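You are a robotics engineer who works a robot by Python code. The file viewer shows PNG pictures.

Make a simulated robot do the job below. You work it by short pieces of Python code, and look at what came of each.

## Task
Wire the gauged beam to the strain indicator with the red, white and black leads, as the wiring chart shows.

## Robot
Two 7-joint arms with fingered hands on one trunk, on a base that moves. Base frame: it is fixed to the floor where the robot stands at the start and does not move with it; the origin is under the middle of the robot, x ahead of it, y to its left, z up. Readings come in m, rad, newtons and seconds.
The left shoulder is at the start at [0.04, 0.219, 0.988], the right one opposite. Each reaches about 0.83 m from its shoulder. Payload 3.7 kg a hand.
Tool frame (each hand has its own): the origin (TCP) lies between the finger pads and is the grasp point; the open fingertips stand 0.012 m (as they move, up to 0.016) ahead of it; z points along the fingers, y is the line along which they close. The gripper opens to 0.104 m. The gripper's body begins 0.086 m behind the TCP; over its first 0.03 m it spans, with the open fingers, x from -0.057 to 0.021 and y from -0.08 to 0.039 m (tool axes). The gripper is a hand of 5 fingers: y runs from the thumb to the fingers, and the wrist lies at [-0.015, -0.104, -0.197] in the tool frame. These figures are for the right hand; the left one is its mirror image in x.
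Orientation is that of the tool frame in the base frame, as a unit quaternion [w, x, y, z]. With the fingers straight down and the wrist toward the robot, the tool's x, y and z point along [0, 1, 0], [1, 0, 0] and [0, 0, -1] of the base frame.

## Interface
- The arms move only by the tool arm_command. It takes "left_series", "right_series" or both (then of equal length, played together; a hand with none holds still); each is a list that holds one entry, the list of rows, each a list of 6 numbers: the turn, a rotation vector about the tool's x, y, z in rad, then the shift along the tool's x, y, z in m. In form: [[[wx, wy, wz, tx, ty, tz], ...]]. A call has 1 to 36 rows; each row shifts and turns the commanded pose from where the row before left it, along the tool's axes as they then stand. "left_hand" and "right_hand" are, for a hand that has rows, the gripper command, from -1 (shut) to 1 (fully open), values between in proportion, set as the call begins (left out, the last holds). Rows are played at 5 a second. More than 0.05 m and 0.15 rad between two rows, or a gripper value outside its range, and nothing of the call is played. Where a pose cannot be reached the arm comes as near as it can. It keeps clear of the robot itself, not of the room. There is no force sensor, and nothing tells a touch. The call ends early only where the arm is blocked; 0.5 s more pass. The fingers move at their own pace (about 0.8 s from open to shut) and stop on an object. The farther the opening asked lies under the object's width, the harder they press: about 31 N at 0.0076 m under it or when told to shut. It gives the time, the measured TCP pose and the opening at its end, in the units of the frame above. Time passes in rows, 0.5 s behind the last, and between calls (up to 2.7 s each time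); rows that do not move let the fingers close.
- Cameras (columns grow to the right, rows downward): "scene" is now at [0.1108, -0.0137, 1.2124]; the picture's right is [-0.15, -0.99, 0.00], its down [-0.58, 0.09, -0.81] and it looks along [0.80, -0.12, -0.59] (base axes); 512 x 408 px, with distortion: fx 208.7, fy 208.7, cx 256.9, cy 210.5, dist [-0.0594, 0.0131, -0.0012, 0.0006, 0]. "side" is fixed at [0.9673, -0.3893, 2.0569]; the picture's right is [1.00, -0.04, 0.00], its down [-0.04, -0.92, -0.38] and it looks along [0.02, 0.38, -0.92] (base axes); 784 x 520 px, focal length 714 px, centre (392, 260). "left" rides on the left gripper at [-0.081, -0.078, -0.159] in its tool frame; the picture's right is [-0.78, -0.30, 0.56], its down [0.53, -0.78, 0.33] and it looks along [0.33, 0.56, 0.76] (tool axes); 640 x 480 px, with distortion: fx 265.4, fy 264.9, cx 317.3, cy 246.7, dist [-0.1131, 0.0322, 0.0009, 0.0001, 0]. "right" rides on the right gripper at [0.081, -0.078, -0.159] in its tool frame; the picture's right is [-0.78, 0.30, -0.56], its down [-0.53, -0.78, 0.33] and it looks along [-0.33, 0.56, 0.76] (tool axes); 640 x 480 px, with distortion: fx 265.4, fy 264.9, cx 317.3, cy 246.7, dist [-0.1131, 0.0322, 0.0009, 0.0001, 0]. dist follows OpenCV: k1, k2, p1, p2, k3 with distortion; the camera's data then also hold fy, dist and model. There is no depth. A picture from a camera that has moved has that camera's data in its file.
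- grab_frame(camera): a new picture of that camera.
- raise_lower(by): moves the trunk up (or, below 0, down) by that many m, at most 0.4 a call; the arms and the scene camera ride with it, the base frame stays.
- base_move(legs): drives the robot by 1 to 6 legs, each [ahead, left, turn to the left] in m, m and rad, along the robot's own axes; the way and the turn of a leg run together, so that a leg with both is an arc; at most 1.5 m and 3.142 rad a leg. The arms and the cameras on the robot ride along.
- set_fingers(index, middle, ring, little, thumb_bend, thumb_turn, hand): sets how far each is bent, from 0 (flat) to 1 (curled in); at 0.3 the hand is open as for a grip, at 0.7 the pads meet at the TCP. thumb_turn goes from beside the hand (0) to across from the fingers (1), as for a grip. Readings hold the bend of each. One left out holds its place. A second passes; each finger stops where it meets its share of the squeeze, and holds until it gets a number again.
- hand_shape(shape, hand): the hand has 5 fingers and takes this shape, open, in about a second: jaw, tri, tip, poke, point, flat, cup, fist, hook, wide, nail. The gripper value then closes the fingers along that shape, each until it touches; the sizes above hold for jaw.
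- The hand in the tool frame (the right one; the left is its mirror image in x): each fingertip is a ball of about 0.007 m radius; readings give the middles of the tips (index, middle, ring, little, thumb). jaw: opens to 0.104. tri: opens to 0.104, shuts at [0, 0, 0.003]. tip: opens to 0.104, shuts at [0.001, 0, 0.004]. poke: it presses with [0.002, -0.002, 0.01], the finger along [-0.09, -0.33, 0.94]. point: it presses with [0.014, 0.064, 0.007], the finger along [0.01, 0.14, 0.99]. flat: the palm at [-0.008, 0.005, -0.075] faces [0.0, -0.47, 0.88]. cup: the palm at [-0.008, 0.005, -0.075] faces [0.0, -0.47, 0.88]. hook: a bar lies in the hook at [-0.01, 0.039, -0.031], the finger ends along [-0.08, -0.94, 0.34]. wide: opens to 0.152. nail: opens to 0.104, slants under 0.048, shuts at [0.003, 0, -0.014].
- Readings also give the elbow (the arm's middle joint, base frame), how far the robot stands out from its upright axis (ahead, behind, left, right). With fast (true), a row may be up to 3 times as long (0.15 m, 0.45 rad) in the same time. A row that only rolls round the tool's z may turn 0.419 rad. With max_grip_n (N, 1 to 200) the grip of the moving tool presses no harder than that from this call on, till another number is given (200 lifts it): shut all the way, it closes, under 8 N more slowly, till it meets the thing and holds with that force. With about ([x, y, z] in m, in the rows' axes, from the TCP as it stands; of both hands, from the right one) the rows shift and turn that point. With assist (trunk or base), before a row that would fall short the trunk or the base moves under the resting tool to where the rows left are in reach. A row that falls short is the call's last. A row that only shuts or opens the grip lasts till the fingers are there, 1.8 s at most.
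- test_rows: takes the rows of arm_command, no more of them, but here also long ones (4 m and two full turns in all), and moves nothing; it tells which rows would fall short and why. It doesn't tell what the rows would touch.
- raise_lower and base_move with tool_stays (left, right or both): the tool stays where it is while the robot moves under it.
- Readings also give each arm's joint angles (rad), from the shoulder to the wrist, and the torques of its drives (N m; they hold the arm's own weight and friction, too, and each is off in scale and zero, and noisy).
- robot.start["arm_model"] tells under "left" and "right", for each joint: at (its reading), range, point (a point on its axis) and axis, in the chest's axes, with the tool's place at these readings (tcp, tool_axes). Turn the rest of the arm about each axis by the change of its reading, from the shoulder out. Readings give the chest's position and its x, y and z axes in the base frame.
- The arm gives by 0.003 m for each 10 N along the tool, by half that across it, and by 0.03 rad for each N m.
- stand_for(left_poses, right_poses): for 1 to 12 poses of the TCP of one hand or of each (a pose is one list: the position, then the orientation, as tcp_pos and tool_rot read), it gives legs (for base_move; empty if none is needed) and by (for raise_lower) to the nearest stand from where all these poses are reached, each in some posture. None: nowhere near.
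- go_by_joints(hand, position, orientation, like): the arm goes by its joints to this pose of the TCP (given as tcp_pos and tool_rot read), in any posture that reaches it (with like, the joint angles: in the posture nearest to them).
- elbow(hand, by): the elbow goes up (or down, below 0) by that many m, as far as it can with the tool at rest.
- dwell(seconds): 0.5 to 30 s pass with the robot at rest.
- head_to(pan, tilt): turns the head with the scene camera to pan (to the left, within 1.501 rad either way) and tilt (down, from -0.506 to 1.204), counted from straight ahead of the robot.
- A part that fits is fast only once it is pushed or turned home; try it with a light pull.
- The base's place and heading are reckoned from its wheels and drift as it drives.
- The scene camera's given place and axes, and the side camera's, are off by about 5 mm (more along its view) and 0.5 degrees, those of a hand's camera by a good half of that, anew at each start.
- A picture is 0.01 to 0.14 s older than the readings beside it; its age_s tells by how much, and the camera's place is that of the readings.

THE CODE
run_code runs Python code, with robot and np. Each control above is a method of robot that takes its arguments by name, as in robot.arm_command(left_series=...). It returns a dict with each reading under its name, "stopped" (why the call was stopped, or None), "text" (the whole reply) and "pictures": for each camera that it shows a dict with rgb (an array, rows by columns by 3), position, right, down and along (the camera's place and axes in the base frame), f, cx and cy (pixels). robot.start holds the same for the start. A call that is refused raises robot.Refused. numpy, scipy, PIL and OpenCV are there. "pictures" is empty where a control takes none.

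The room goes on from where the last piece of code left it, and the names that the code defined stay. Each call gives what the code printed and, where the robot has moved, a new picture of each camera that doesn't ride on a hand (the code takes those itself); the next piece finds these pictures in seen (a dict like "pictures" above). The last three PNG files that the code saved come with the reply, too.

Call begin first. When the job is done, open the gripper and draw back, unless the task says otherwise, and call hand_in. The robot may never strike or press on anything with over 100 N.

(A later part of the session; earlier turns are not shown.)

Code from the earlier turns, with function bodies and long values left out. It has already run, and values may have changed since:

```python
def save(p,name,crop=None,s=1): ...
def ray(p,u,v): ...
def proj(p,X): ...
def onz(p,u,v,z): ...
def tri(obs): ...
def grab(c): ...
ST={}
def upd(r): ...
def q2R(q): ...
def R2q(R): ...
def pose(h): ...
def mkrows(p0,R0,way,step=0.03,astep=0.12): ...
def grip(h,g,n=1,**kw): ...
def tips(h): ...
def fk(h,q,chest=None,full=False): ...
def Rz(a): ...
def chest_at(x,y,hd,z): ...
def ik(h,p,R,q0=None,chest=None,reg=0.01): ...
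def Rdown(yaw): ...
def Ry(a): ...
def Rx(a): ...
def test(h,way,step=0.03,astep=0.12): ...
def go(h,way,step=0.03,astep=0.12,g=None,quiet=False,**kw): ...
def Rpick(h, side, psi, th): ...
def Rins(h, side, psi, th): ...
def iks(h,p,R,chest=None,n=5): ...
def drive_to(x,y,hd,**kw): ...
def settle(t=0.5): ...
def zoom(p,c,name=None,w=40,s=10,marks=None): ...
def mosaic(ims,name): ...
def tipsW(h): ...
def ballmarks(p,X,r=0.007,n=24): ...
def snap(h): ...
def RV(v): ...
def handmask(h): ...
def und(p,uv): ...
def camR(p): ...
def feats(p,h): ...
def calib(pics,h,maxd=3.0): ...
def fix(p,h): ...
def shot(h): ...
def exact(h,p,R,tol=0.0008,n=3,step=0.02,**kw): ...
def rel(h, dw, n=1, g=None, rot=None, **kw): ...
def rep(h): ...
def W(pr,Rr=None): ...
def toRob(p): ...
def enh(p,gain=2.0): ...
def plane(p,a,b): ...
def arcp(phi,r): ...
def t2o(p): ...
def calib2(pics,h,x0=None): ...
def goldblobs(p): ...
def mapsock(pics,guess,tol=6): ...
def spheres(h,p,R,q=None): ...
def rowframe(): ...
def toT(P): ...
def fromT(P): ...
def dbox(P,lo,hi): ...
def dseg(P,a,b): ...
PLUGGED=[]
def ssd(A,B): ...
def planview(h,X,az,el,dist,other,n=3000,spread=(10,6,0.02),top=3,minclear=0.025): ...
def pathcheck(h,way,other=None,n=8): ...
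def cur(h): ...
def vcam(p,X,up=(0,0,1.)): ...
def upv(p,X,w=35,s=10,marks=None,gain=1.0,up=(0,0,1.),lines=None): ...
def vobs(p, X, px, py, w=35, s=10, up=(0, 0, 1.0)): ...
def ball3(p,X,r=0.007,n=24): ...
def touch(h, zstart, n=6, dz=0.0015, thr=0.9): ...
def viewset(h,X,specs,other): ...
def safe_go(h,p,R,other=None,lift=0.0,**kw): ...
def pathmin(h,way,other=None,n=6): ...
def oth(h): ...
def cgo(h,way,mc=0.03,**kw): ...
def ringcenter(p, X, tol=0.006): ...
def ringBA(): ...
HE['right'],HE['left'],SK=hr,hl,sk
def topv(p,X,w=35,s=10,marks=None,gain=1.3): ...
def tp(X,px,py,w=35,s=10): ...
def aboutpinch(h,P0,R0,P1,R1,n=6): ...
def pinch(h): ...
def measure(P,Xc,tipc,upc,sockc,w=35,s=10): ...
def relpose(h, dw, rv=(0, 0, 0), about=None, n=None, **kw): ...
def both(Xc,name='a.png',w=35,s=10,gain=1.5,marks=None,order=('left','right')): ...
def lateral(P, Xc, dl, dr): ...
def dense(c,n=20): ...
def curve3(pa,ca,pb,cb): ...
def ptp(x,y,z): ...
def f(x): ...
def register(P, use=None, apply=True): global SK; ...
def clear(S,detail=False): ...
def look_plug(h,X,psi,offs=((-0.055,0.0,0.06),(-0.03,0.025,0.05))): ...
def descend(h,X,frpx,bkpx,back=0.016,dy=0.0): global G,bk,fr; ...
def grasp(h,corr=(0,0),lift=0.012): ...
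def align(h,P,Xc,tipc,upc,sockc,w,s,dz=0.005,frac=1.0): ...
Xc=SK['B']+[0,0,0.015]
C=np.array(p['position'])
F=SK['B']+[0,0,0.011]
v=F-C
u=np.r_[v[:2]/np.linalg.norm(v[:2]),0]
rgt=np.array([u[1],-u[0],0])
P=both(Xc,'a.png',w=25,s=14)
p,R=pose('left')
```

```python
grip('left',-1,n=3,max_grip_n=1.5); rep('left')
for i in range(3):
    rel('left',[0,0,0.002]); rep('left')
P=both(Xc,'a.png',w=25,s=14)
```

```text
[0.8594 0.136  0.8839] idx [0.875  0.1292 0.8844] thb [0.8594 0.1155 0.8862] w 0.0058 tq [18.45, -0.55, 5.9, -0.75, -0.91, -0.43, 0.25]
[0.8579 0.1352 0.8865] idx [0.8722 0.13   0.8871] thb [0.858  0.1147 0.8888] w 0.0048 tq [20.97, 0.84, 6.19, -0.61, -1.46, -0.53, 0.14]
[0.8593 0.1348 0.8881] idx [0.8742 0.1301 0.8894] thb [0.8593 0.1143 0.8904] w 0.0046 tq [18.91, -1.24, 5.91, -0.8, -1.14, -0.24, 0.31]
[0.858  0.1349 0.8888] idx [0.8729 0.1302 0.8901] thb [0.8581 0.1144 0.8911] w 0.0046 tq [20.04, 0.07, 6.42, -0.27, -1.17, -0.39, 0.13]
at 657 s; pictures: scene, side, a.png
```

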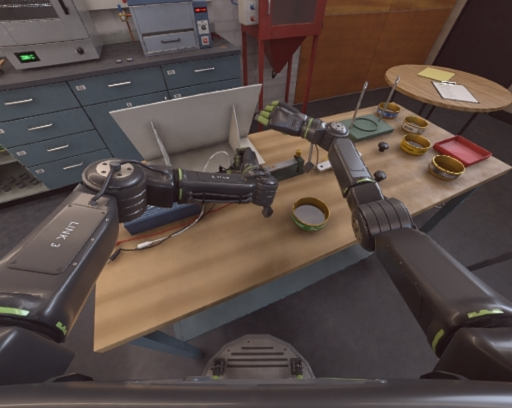

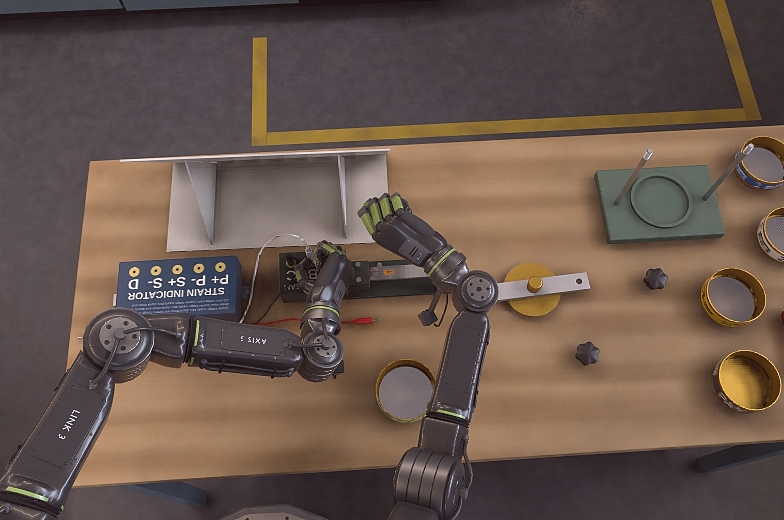

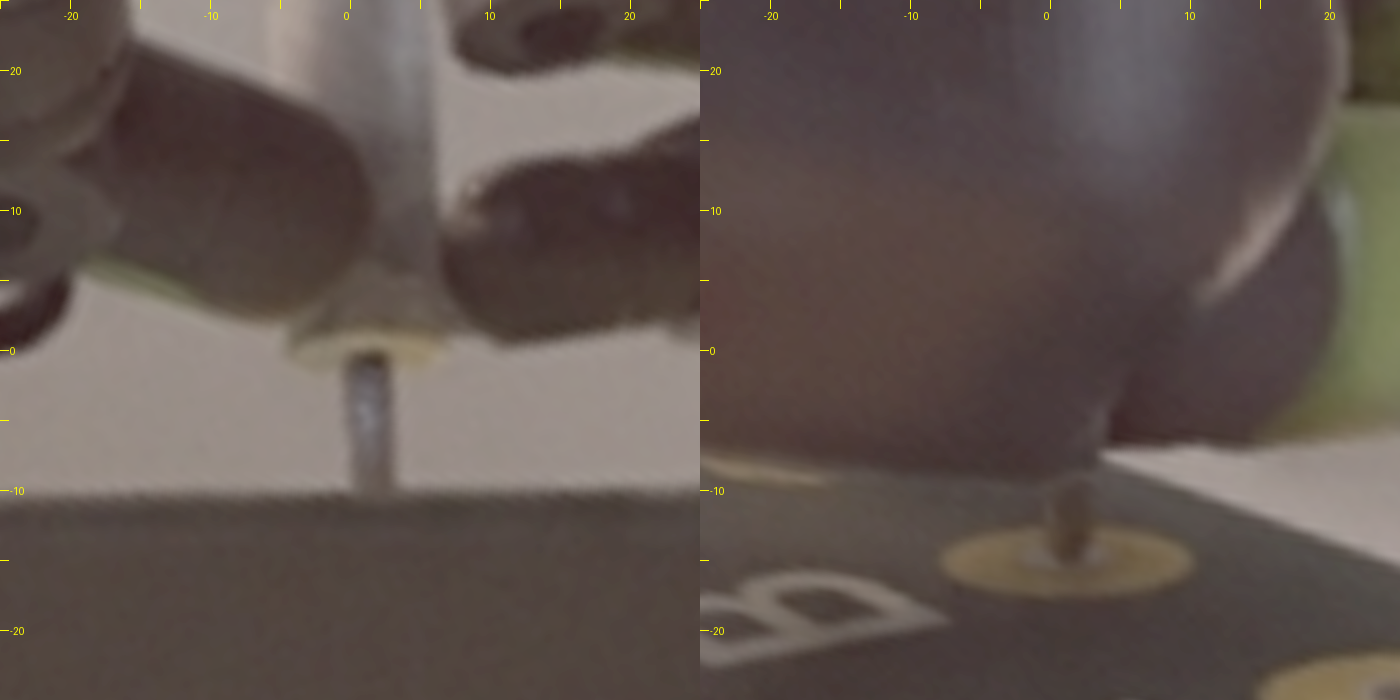

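```python
rel('left',-0.0008*u+0.0006*rgt+[0,0,-0.001]); rep('left')
for i in range(2):
    rel('left',[0,0,-0.002]); rep('left')
P=both(Xc,'a.png',w=25,s=14)
save(P[0],'b.png',s=1.5); save(P[1],'c.png',s=1.5)
```

```text
[0.8587 0.135  0.8887] idx [0.8736 0.1303 0.89  ] thb [0.8588 0.1145 0.891 ] w 0.0046 tq [19.55, -0.97, 6.22, -0.92, -1.28, -0.29, 0.23]
[0.8605 0.135  0.8871] idx [0.8754 0.1303 0.8884] thb [0.8605 0.1145 0.8894] w 0.0046 tq [18.67, -0.87, 5.46, -0.91, -0.92, -0.22, 0.27]
[0.8586 0.136  0.8852] idx [0.8735 0.1313 0.8865] thb [0.8586 0.1155 0.8875] w 0.0047 tq [18.22, -0.82, 5.91, -0.89, -0.88, -0.23, 0.3]
at 659 s; pictures: scene, side, a.png, b.png, c.png
```

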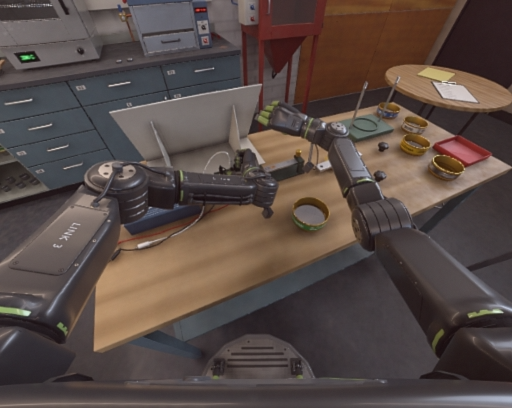

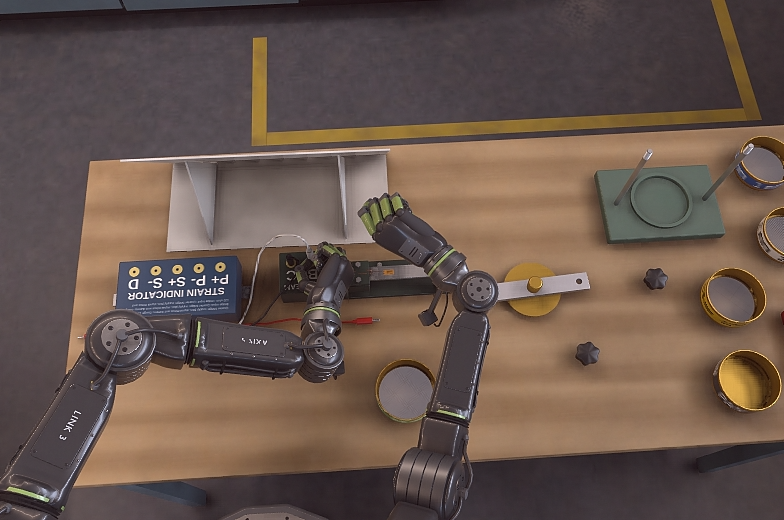

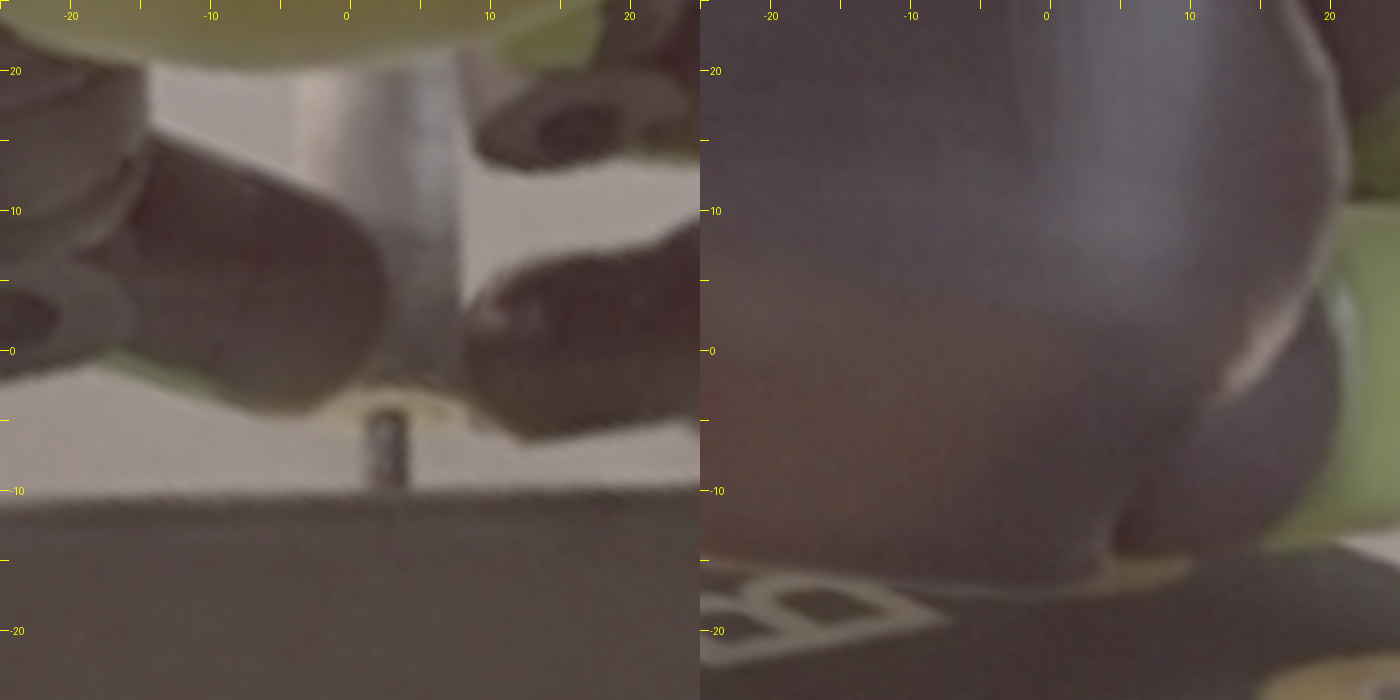

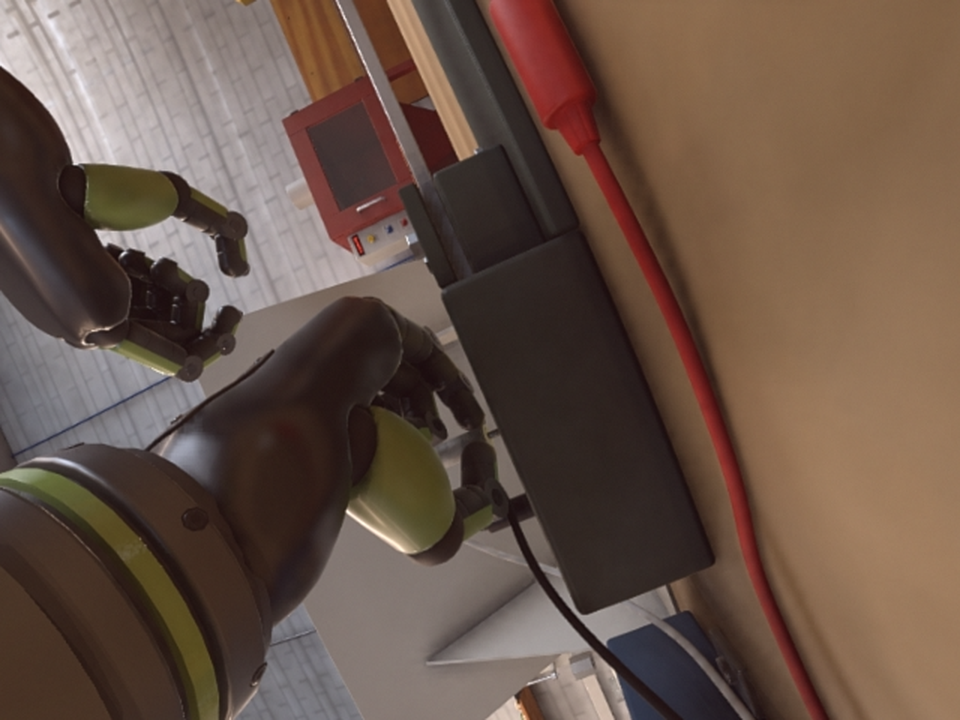

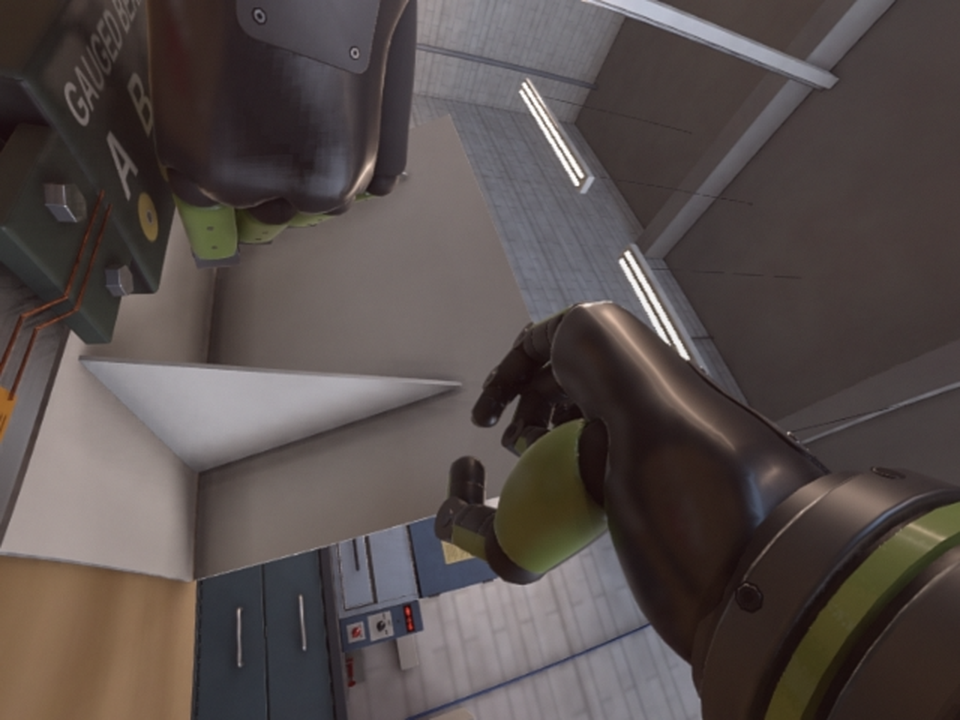

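```python
rel('left',-0.0017*u); rep('left')
A=shot('left')
rel('left',[0,0,-0.001]); rep('left')
B=shot('left')
mosaic([upv(p,Xc,w=25,s=14,gain=1.5) for p in (A,B)],'a.png')
p,R=pose('left'); print(clear(spheres('left',p,R),True))
```

```text
[0.8588 0.1328 0.8843] idx [0.8737 0.1281 0.8856] thb [0.8589 0.1123 0.8866] w 0.0048 tq [18.49, 0.01, 5.97, -0.43, -0.99, -0.32, 0.25]
[0.8587 0.1319 0.8831] idx [0.8736 0.1272 0.8844] thb [0.8588 0.1114 0.8854] w 0.0048 tq [18.5, -0.02, 5.59, -0.48, -0.85, -0.26, 0.25]
{'table': (0.002, 14), 'beam': (0.007, 1), 'plugC': (0.019, 1), 'sieve': (0.04, 14)}
at 660 s; pictures: scene, side, a.png
```

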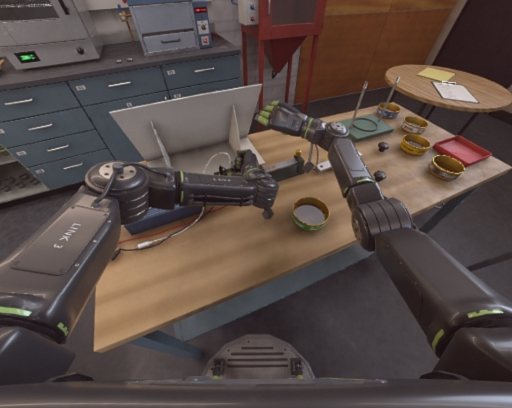

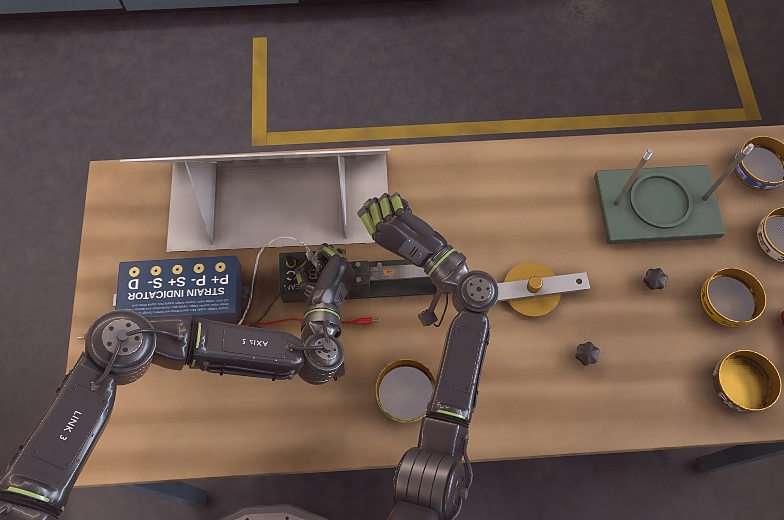

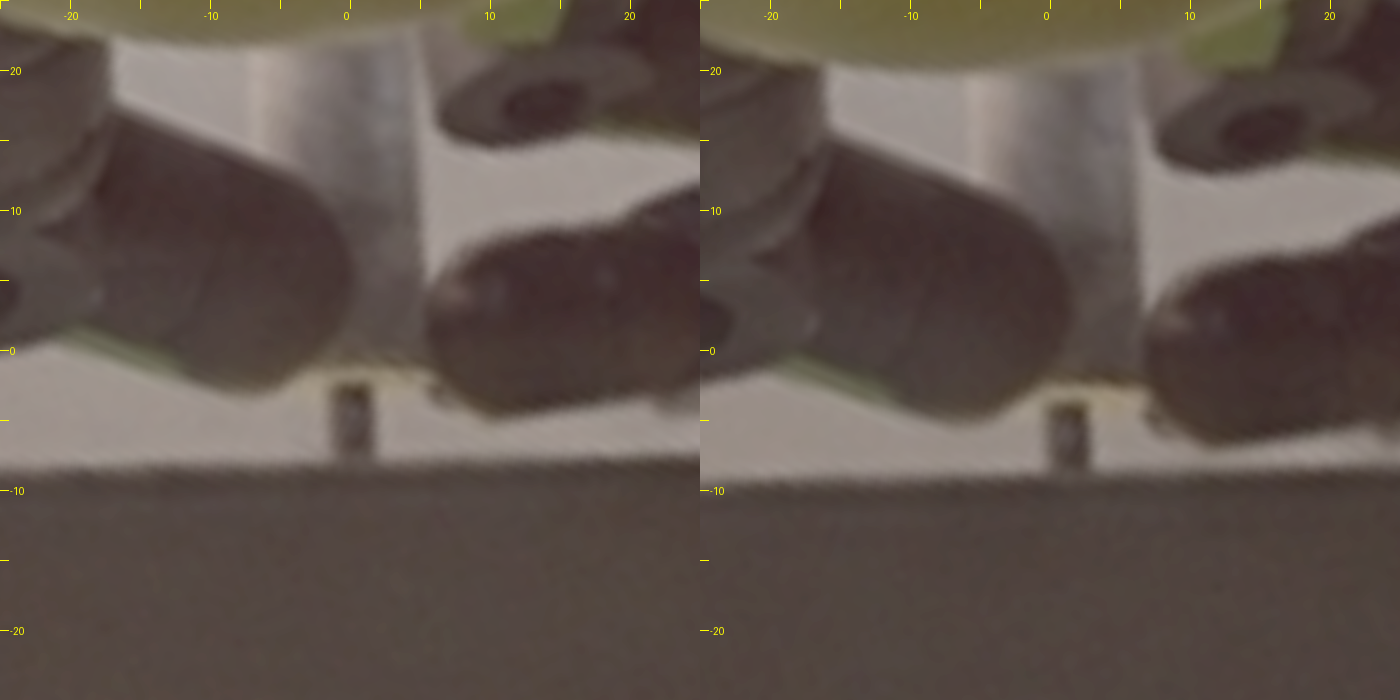

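```python
grip('left',-0.68,n=2,max_grip_n=5); rep('left')
A=shot('left')
p,R=pose('left'); fw=np.r_[R[:2,2]/np.linalg.norm(R[:2,2]),0]
rel('left',0.005*fw+[0,0,0.014],n=2); rep('left')
P=both(Xc,'a.png',w=35,s=10)
mosaic([upv(A,Xc,w=25,s=14,gain=1.5)],'b.png')
```

```text
[0.8602 0.1334 0.8822] idx [0.8811 0.132  0.8838] thb [0.857  0.1107 0.8851] w 0.0179 tq [19.99, -0.5, 6.34, -0.75, -1.22, -0.32, 0.21]
[0.8559 0.1376 0.8982] idx [0.8768 0.1362 0.8998] thb [0.8532 0.1163 0.901 ] w 0.0178 tq [19.7, -0.56, 6.26, -0.93, -1.17, -0.22, 0.17]
at 662 s; pictures: scene, side, a.png, b.png
```

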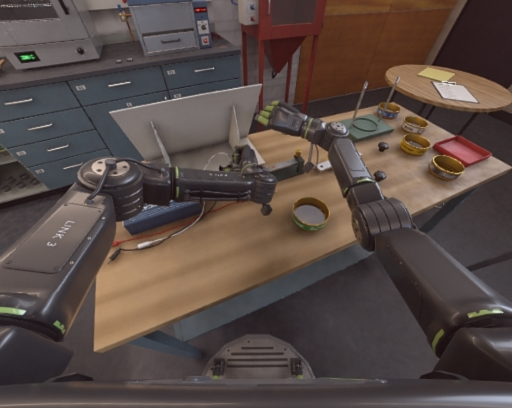

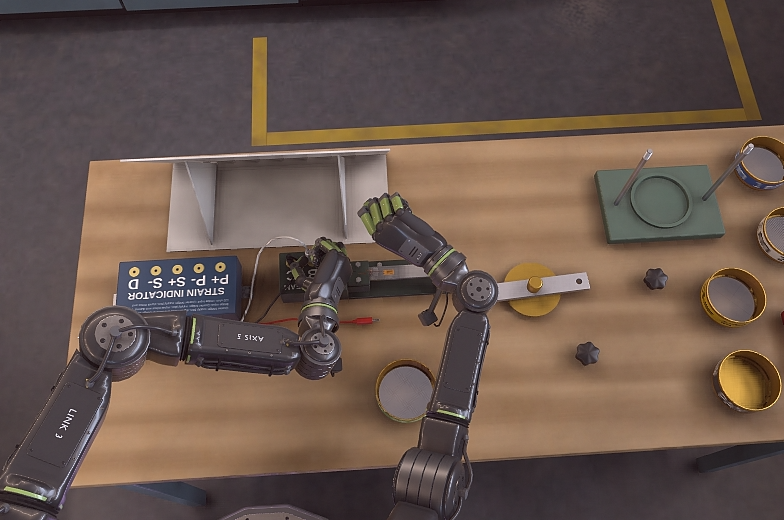

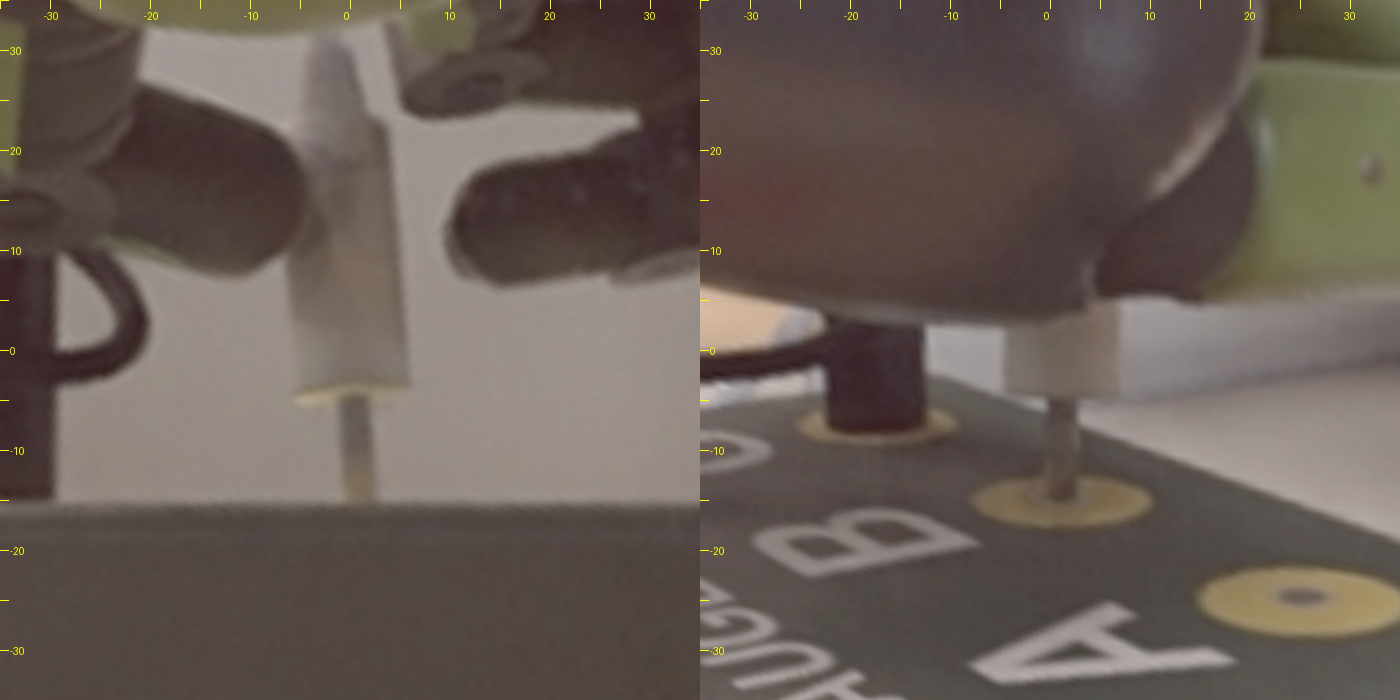

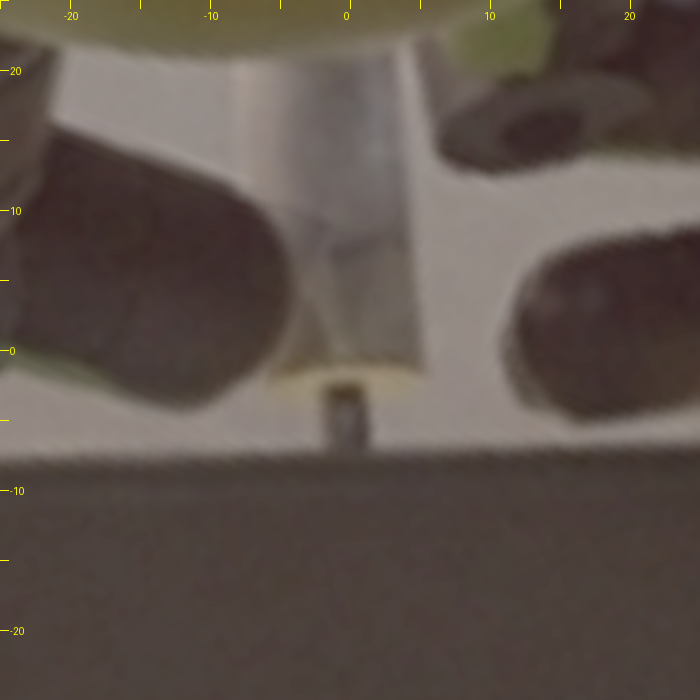

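```python
rel('left',0.003*fw+[0,0,0.0135],n=2); rep('left')
Xd=SK['B']+[0,0,0.03]
P=both(Xd,'a.png',w=35,s=10)
T=tipsW('left'); print((T[0]+T[4])/2-SK['B'])
```

```text
[0.8552 0.1399 0.9097] idx [0.8761 0.1385 0.9113] thb [0.8525 0.1186 0.9125] w 0.0178 tq [19.65, -0.79, 6.62, -0.67, -1.11, -0.29, 0.21]
[0.0018 0.002  0.0426]
at 663 s; pictures: scene, side, a.png
```

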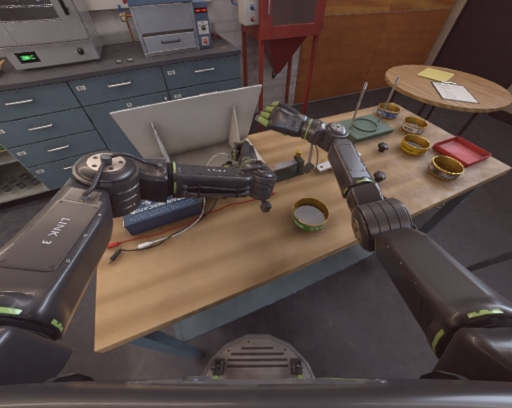

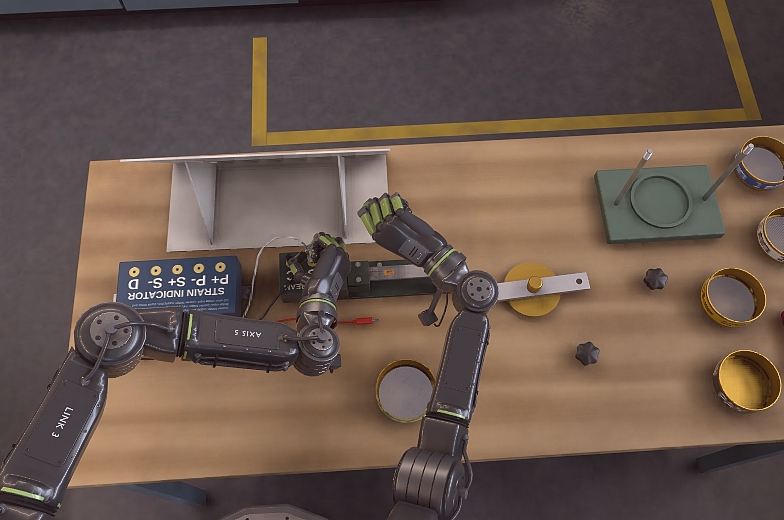

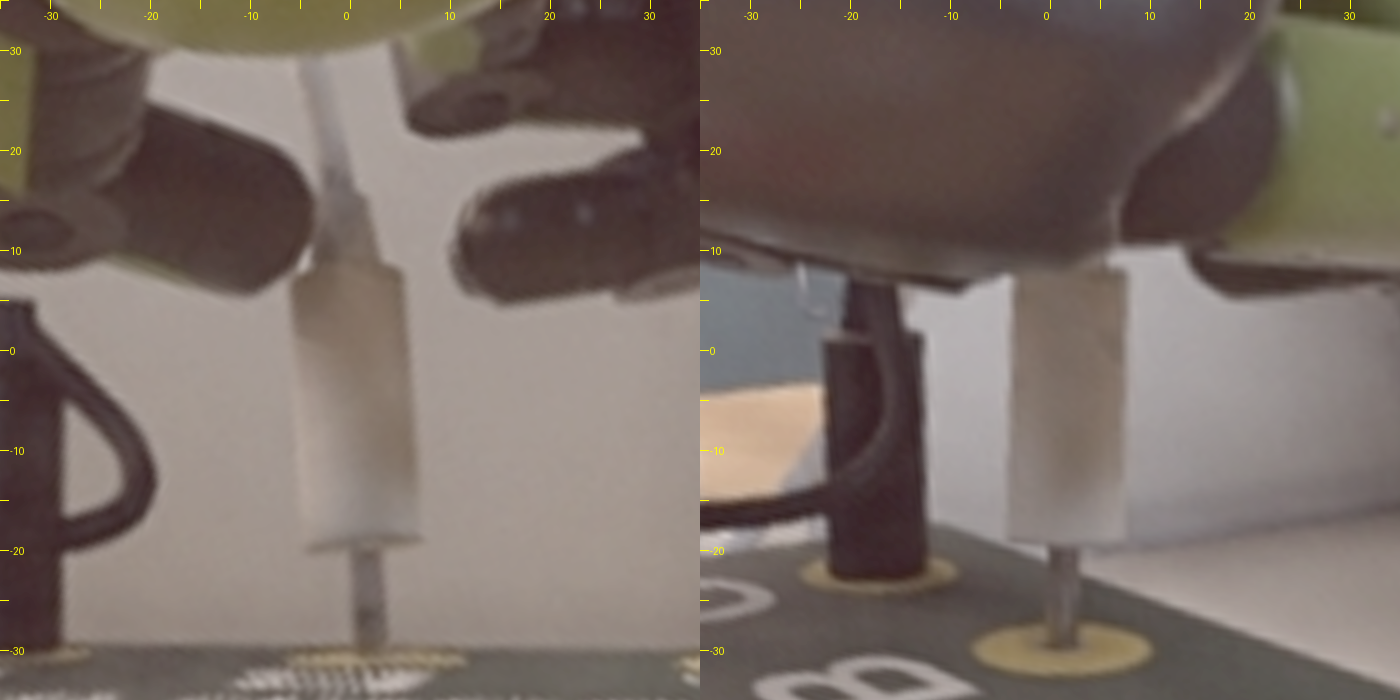

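```python
rel('left',0.0007*rgt+[0,0,0.001]); grip('left',-1,n=5,max_grip_n=8); rep('left')
P=both(Xd,'a.png',w=35,s=10)
```

```text
[0.8548 0.1394 0.9109] idx [0.8702 0.1334 0.9115] thb [0.8545 0.1201 0.9135] w 0.0034 tq [18.62, -0.14, 5.89, -0.54, -0.9, -0.27, 0.22]
at 665 s; pictures: scene, side, a.png
```

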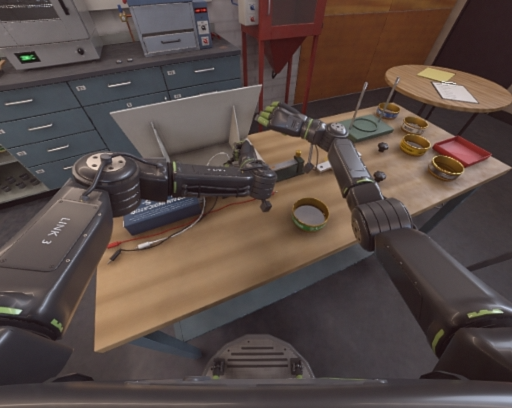

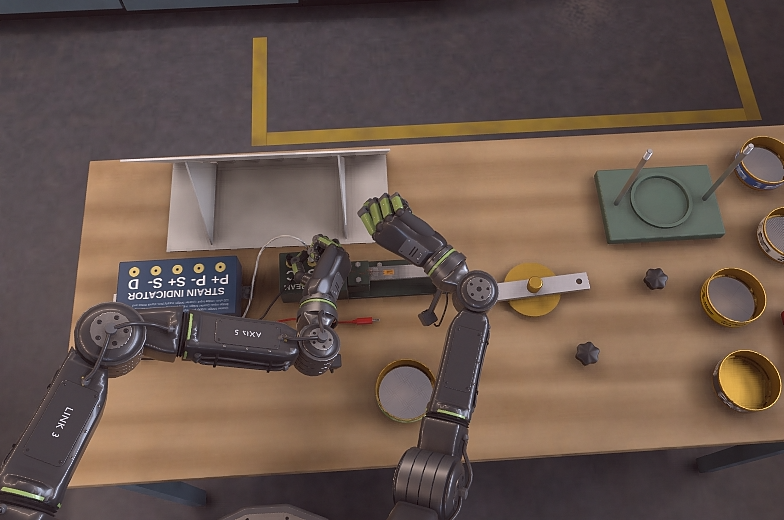

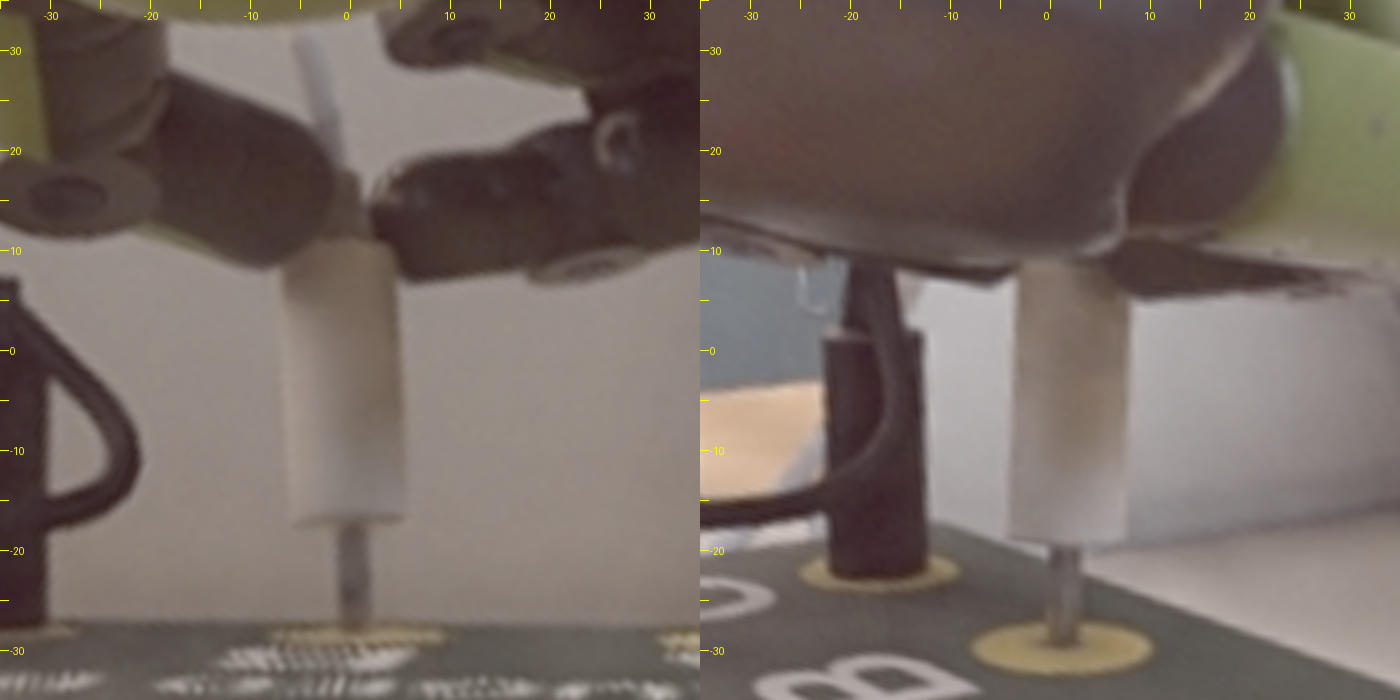

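```python
dv=lateral(P,Xd,1.0,-0.4); print(dv*1000)
rel('left',dv); grip('left',-1,n=2,max_grip_n=12); rep('left')
for i in range(4):
    rel('left',[0,0,-0.003]); rep('left')
    if ST['left_joint torques'][0]<19.6-0.62*20: break
P=both(Xd,'a.png',w=35,s=10)
```

```text
[ 1.3524 -1.1842  0.    ]
[0.8581 0.1412 0.9134] idx [0.8723 0.1342 0.9079] thb [0.8591 0.1217 0.9144] w 0.0022 tq [15.99, -0.81, 5.29, -0.18, -0.15, -0.55, 0.27]
[0.8572 0.1399 0.9121] idx [0.8714 0.1329 0.9065] thb [0.8582 0.1204 0.9131] w 0.0021 tq [14.07, -1.6, 4.7, -0.5, 0.31, -0.34, 0.23]
[0.8571 0.1405 0.9087] idx [0.8713 0.1335 0.9032] thb [0.8579 0.1213 0.9107] w 0.0021 tq [13.16, -0.17, 4.61, 0.14, 0.83, -0.17, 0.23]
[0.8582 0.1394 0.9079] idx [0.8724 0.1324 0.9024] thb [0.8604 0.1193 0.91  ] w 0.0022 tq [11.05, -0.73, 4.17, 0.26, 1.17, -0.14, 0.36]
[0.8569 0.1395 0.9045] idx [0.8718 0.1325 0.8979] thb [0.8589 0.1204 0.907 ] w 0.0022 tq [12.16, -1.0, 4.27, 0.5, 1.1, -0.11, 0.33]
at 669 s; pictures: scene, side, a.png
```

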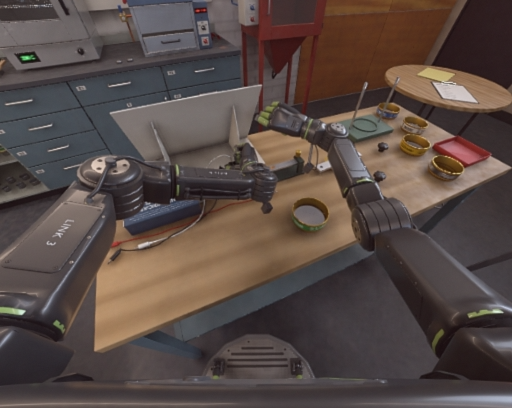

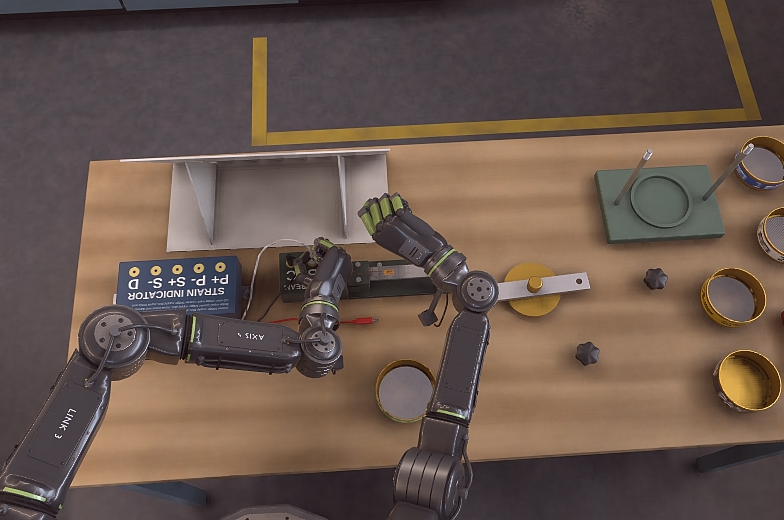

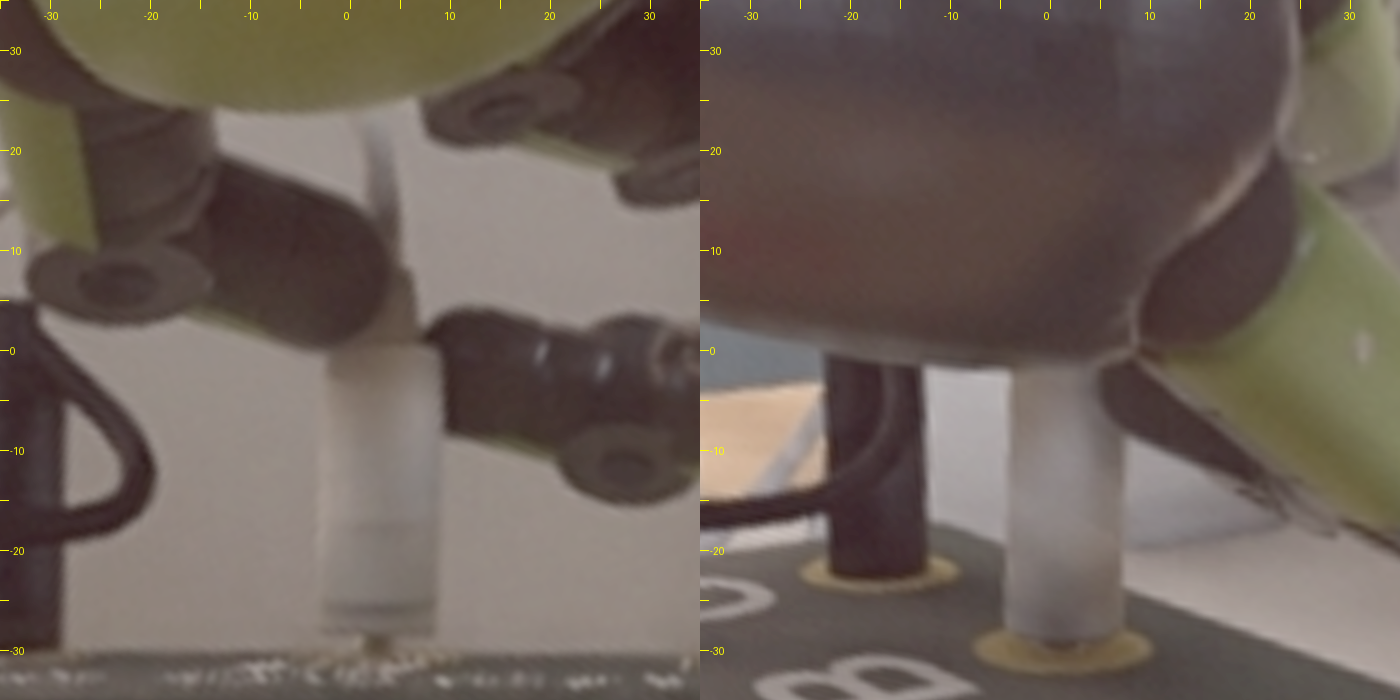

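```python
for i in range(2):
    rel('left',[0,0,-0.0025]); rep('left')
    if ST['left_joint torques'][0]<19.6-0.62*19: break
P=both(Xd,'a.png',w=35,s=10)
```

```text
[0.858  0.1383 0.9025] idx [0.8729 0.1313 0.8959] thb [0.86   0.1192 0.905 ] w 0.0022 tq [10.41, -1.05, 3.94, 0.36, 1.38, -0.15, 0.35]
[0.8574 0.1402 0.9015] idx [0.8724 0.1332 0.8949] thb [0.8589 0.1209 0.9054] w 0.0026 tq [9.29, -0.62, 4.02, 0.48, 1.83, 0.19, 0.44]
at 670 s; pictures: scene, side, a.png
```

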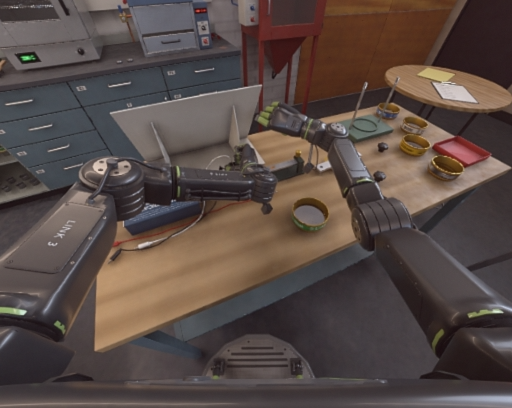

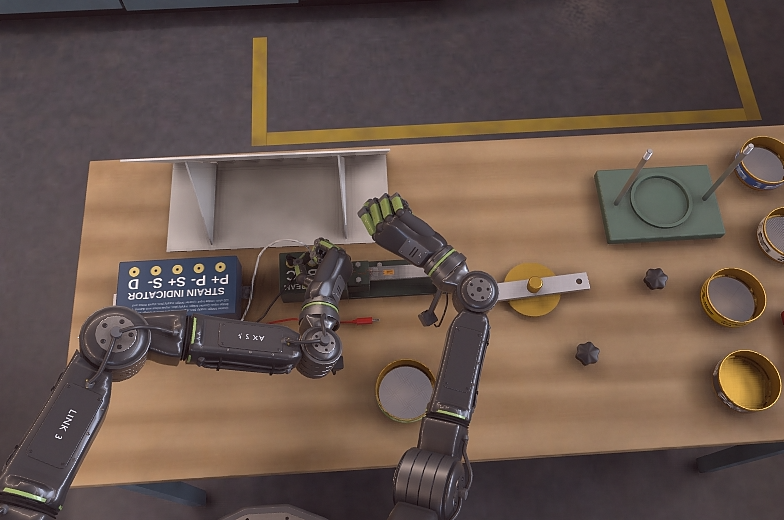

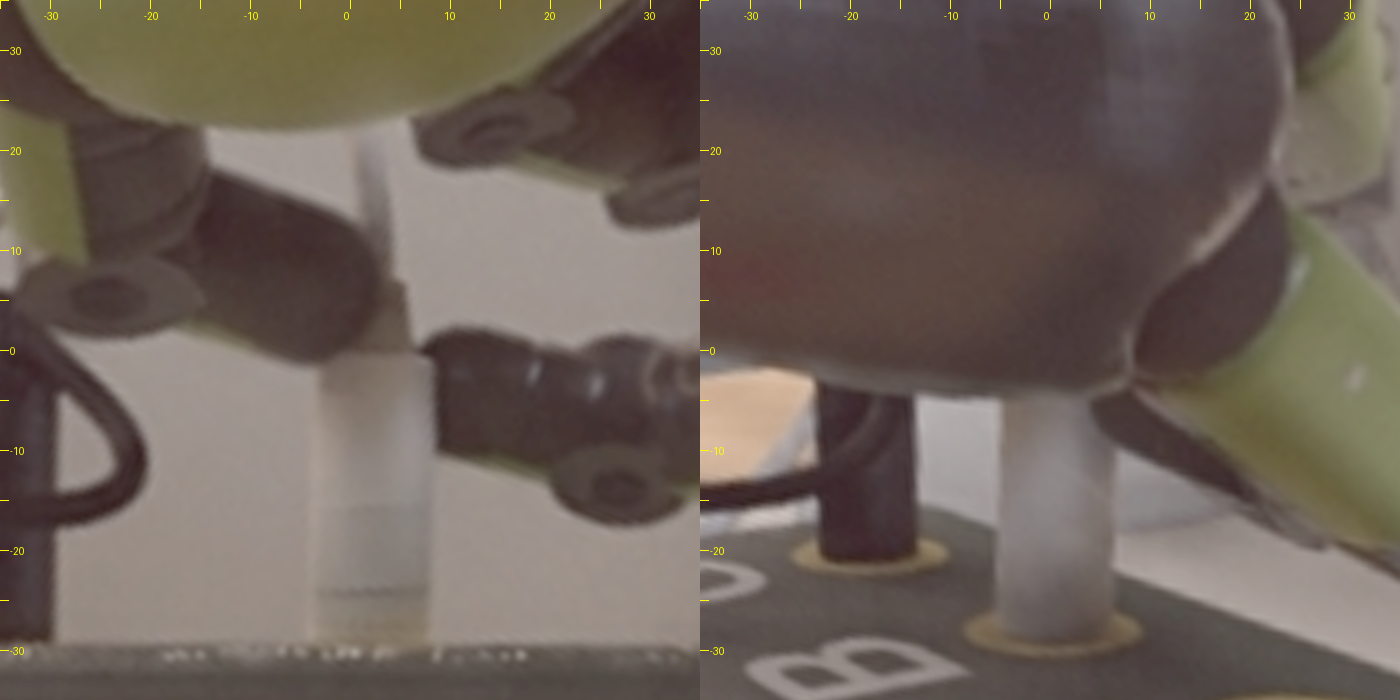

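```python
rel('left',[0,0,0.007],n=2); rep('left')
for i in range(2):
    rel('left',[0,0,0.002]); rep('left')
A=[shot('left'),shot('right')]
rel('left',[0,0,-0.003]); grip('left',-0.6,n=3,max_grip_n=5); rep('left')
rel('left',[0,0,0.02]-0.004*fw,n=2); rel('left',[0,0,0.015]-0.02*fw,n=2); rep('left')
P=[shot('left'),shot('right')]
mosaic([upv(p,Xd,w=35,s=10,gain=1.5) for p in A],'a.png'); mosaic([upv(p,Xd,w=50,s=7,gain=1.5) for p in P],'b.png')
PLUGGED.append('B')
```

```text
[0.8582 0.1389 0.9028] idx [0.8731 0.1319 0.8961] thb [0.8597 0.1196 0.9052] w 0.0021 tq [17.89, -0.65, 5.34, -0.42, -0.5, -0.42, 0.11]
[0.8581 0.1384 0.9033] idx [0.873  0.1314 0.8966] thb [0.8596 0.1191 0.9057] w 0.0021 tq [19.12, -0.14, 5.95, -0.05, -0.65, -0.64, 0.1]
[0.8577 0.1384 0.9041] idx [0.8726 0.1314 0.8974] thb [0.8591 0.1188 0.9059] w 0.002 tq [21.1, 0.38, 6.6, -0.29, -1.18, -0.75, 0.0]
[0.8556 0.1365 0.9013] idx [0.8775 0.1373 0.9021] thb [0.8508 0.1125 0.9045] w 0.0205 tq [19.87, -0.41, 6.25, -0.54, -1.23, -0.32, 0.23]
[0.8715 0.12   0.9364] idx [0.8934 0.1208 0.9372] thb [0.8667 0.096  0.9396] w 0.0205 tq [19.08, -0.96, 6.59, -0.88, -1.28, -0.32, 0.25]
at 675 s; pictures: scene, side, a.png, b.png
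```

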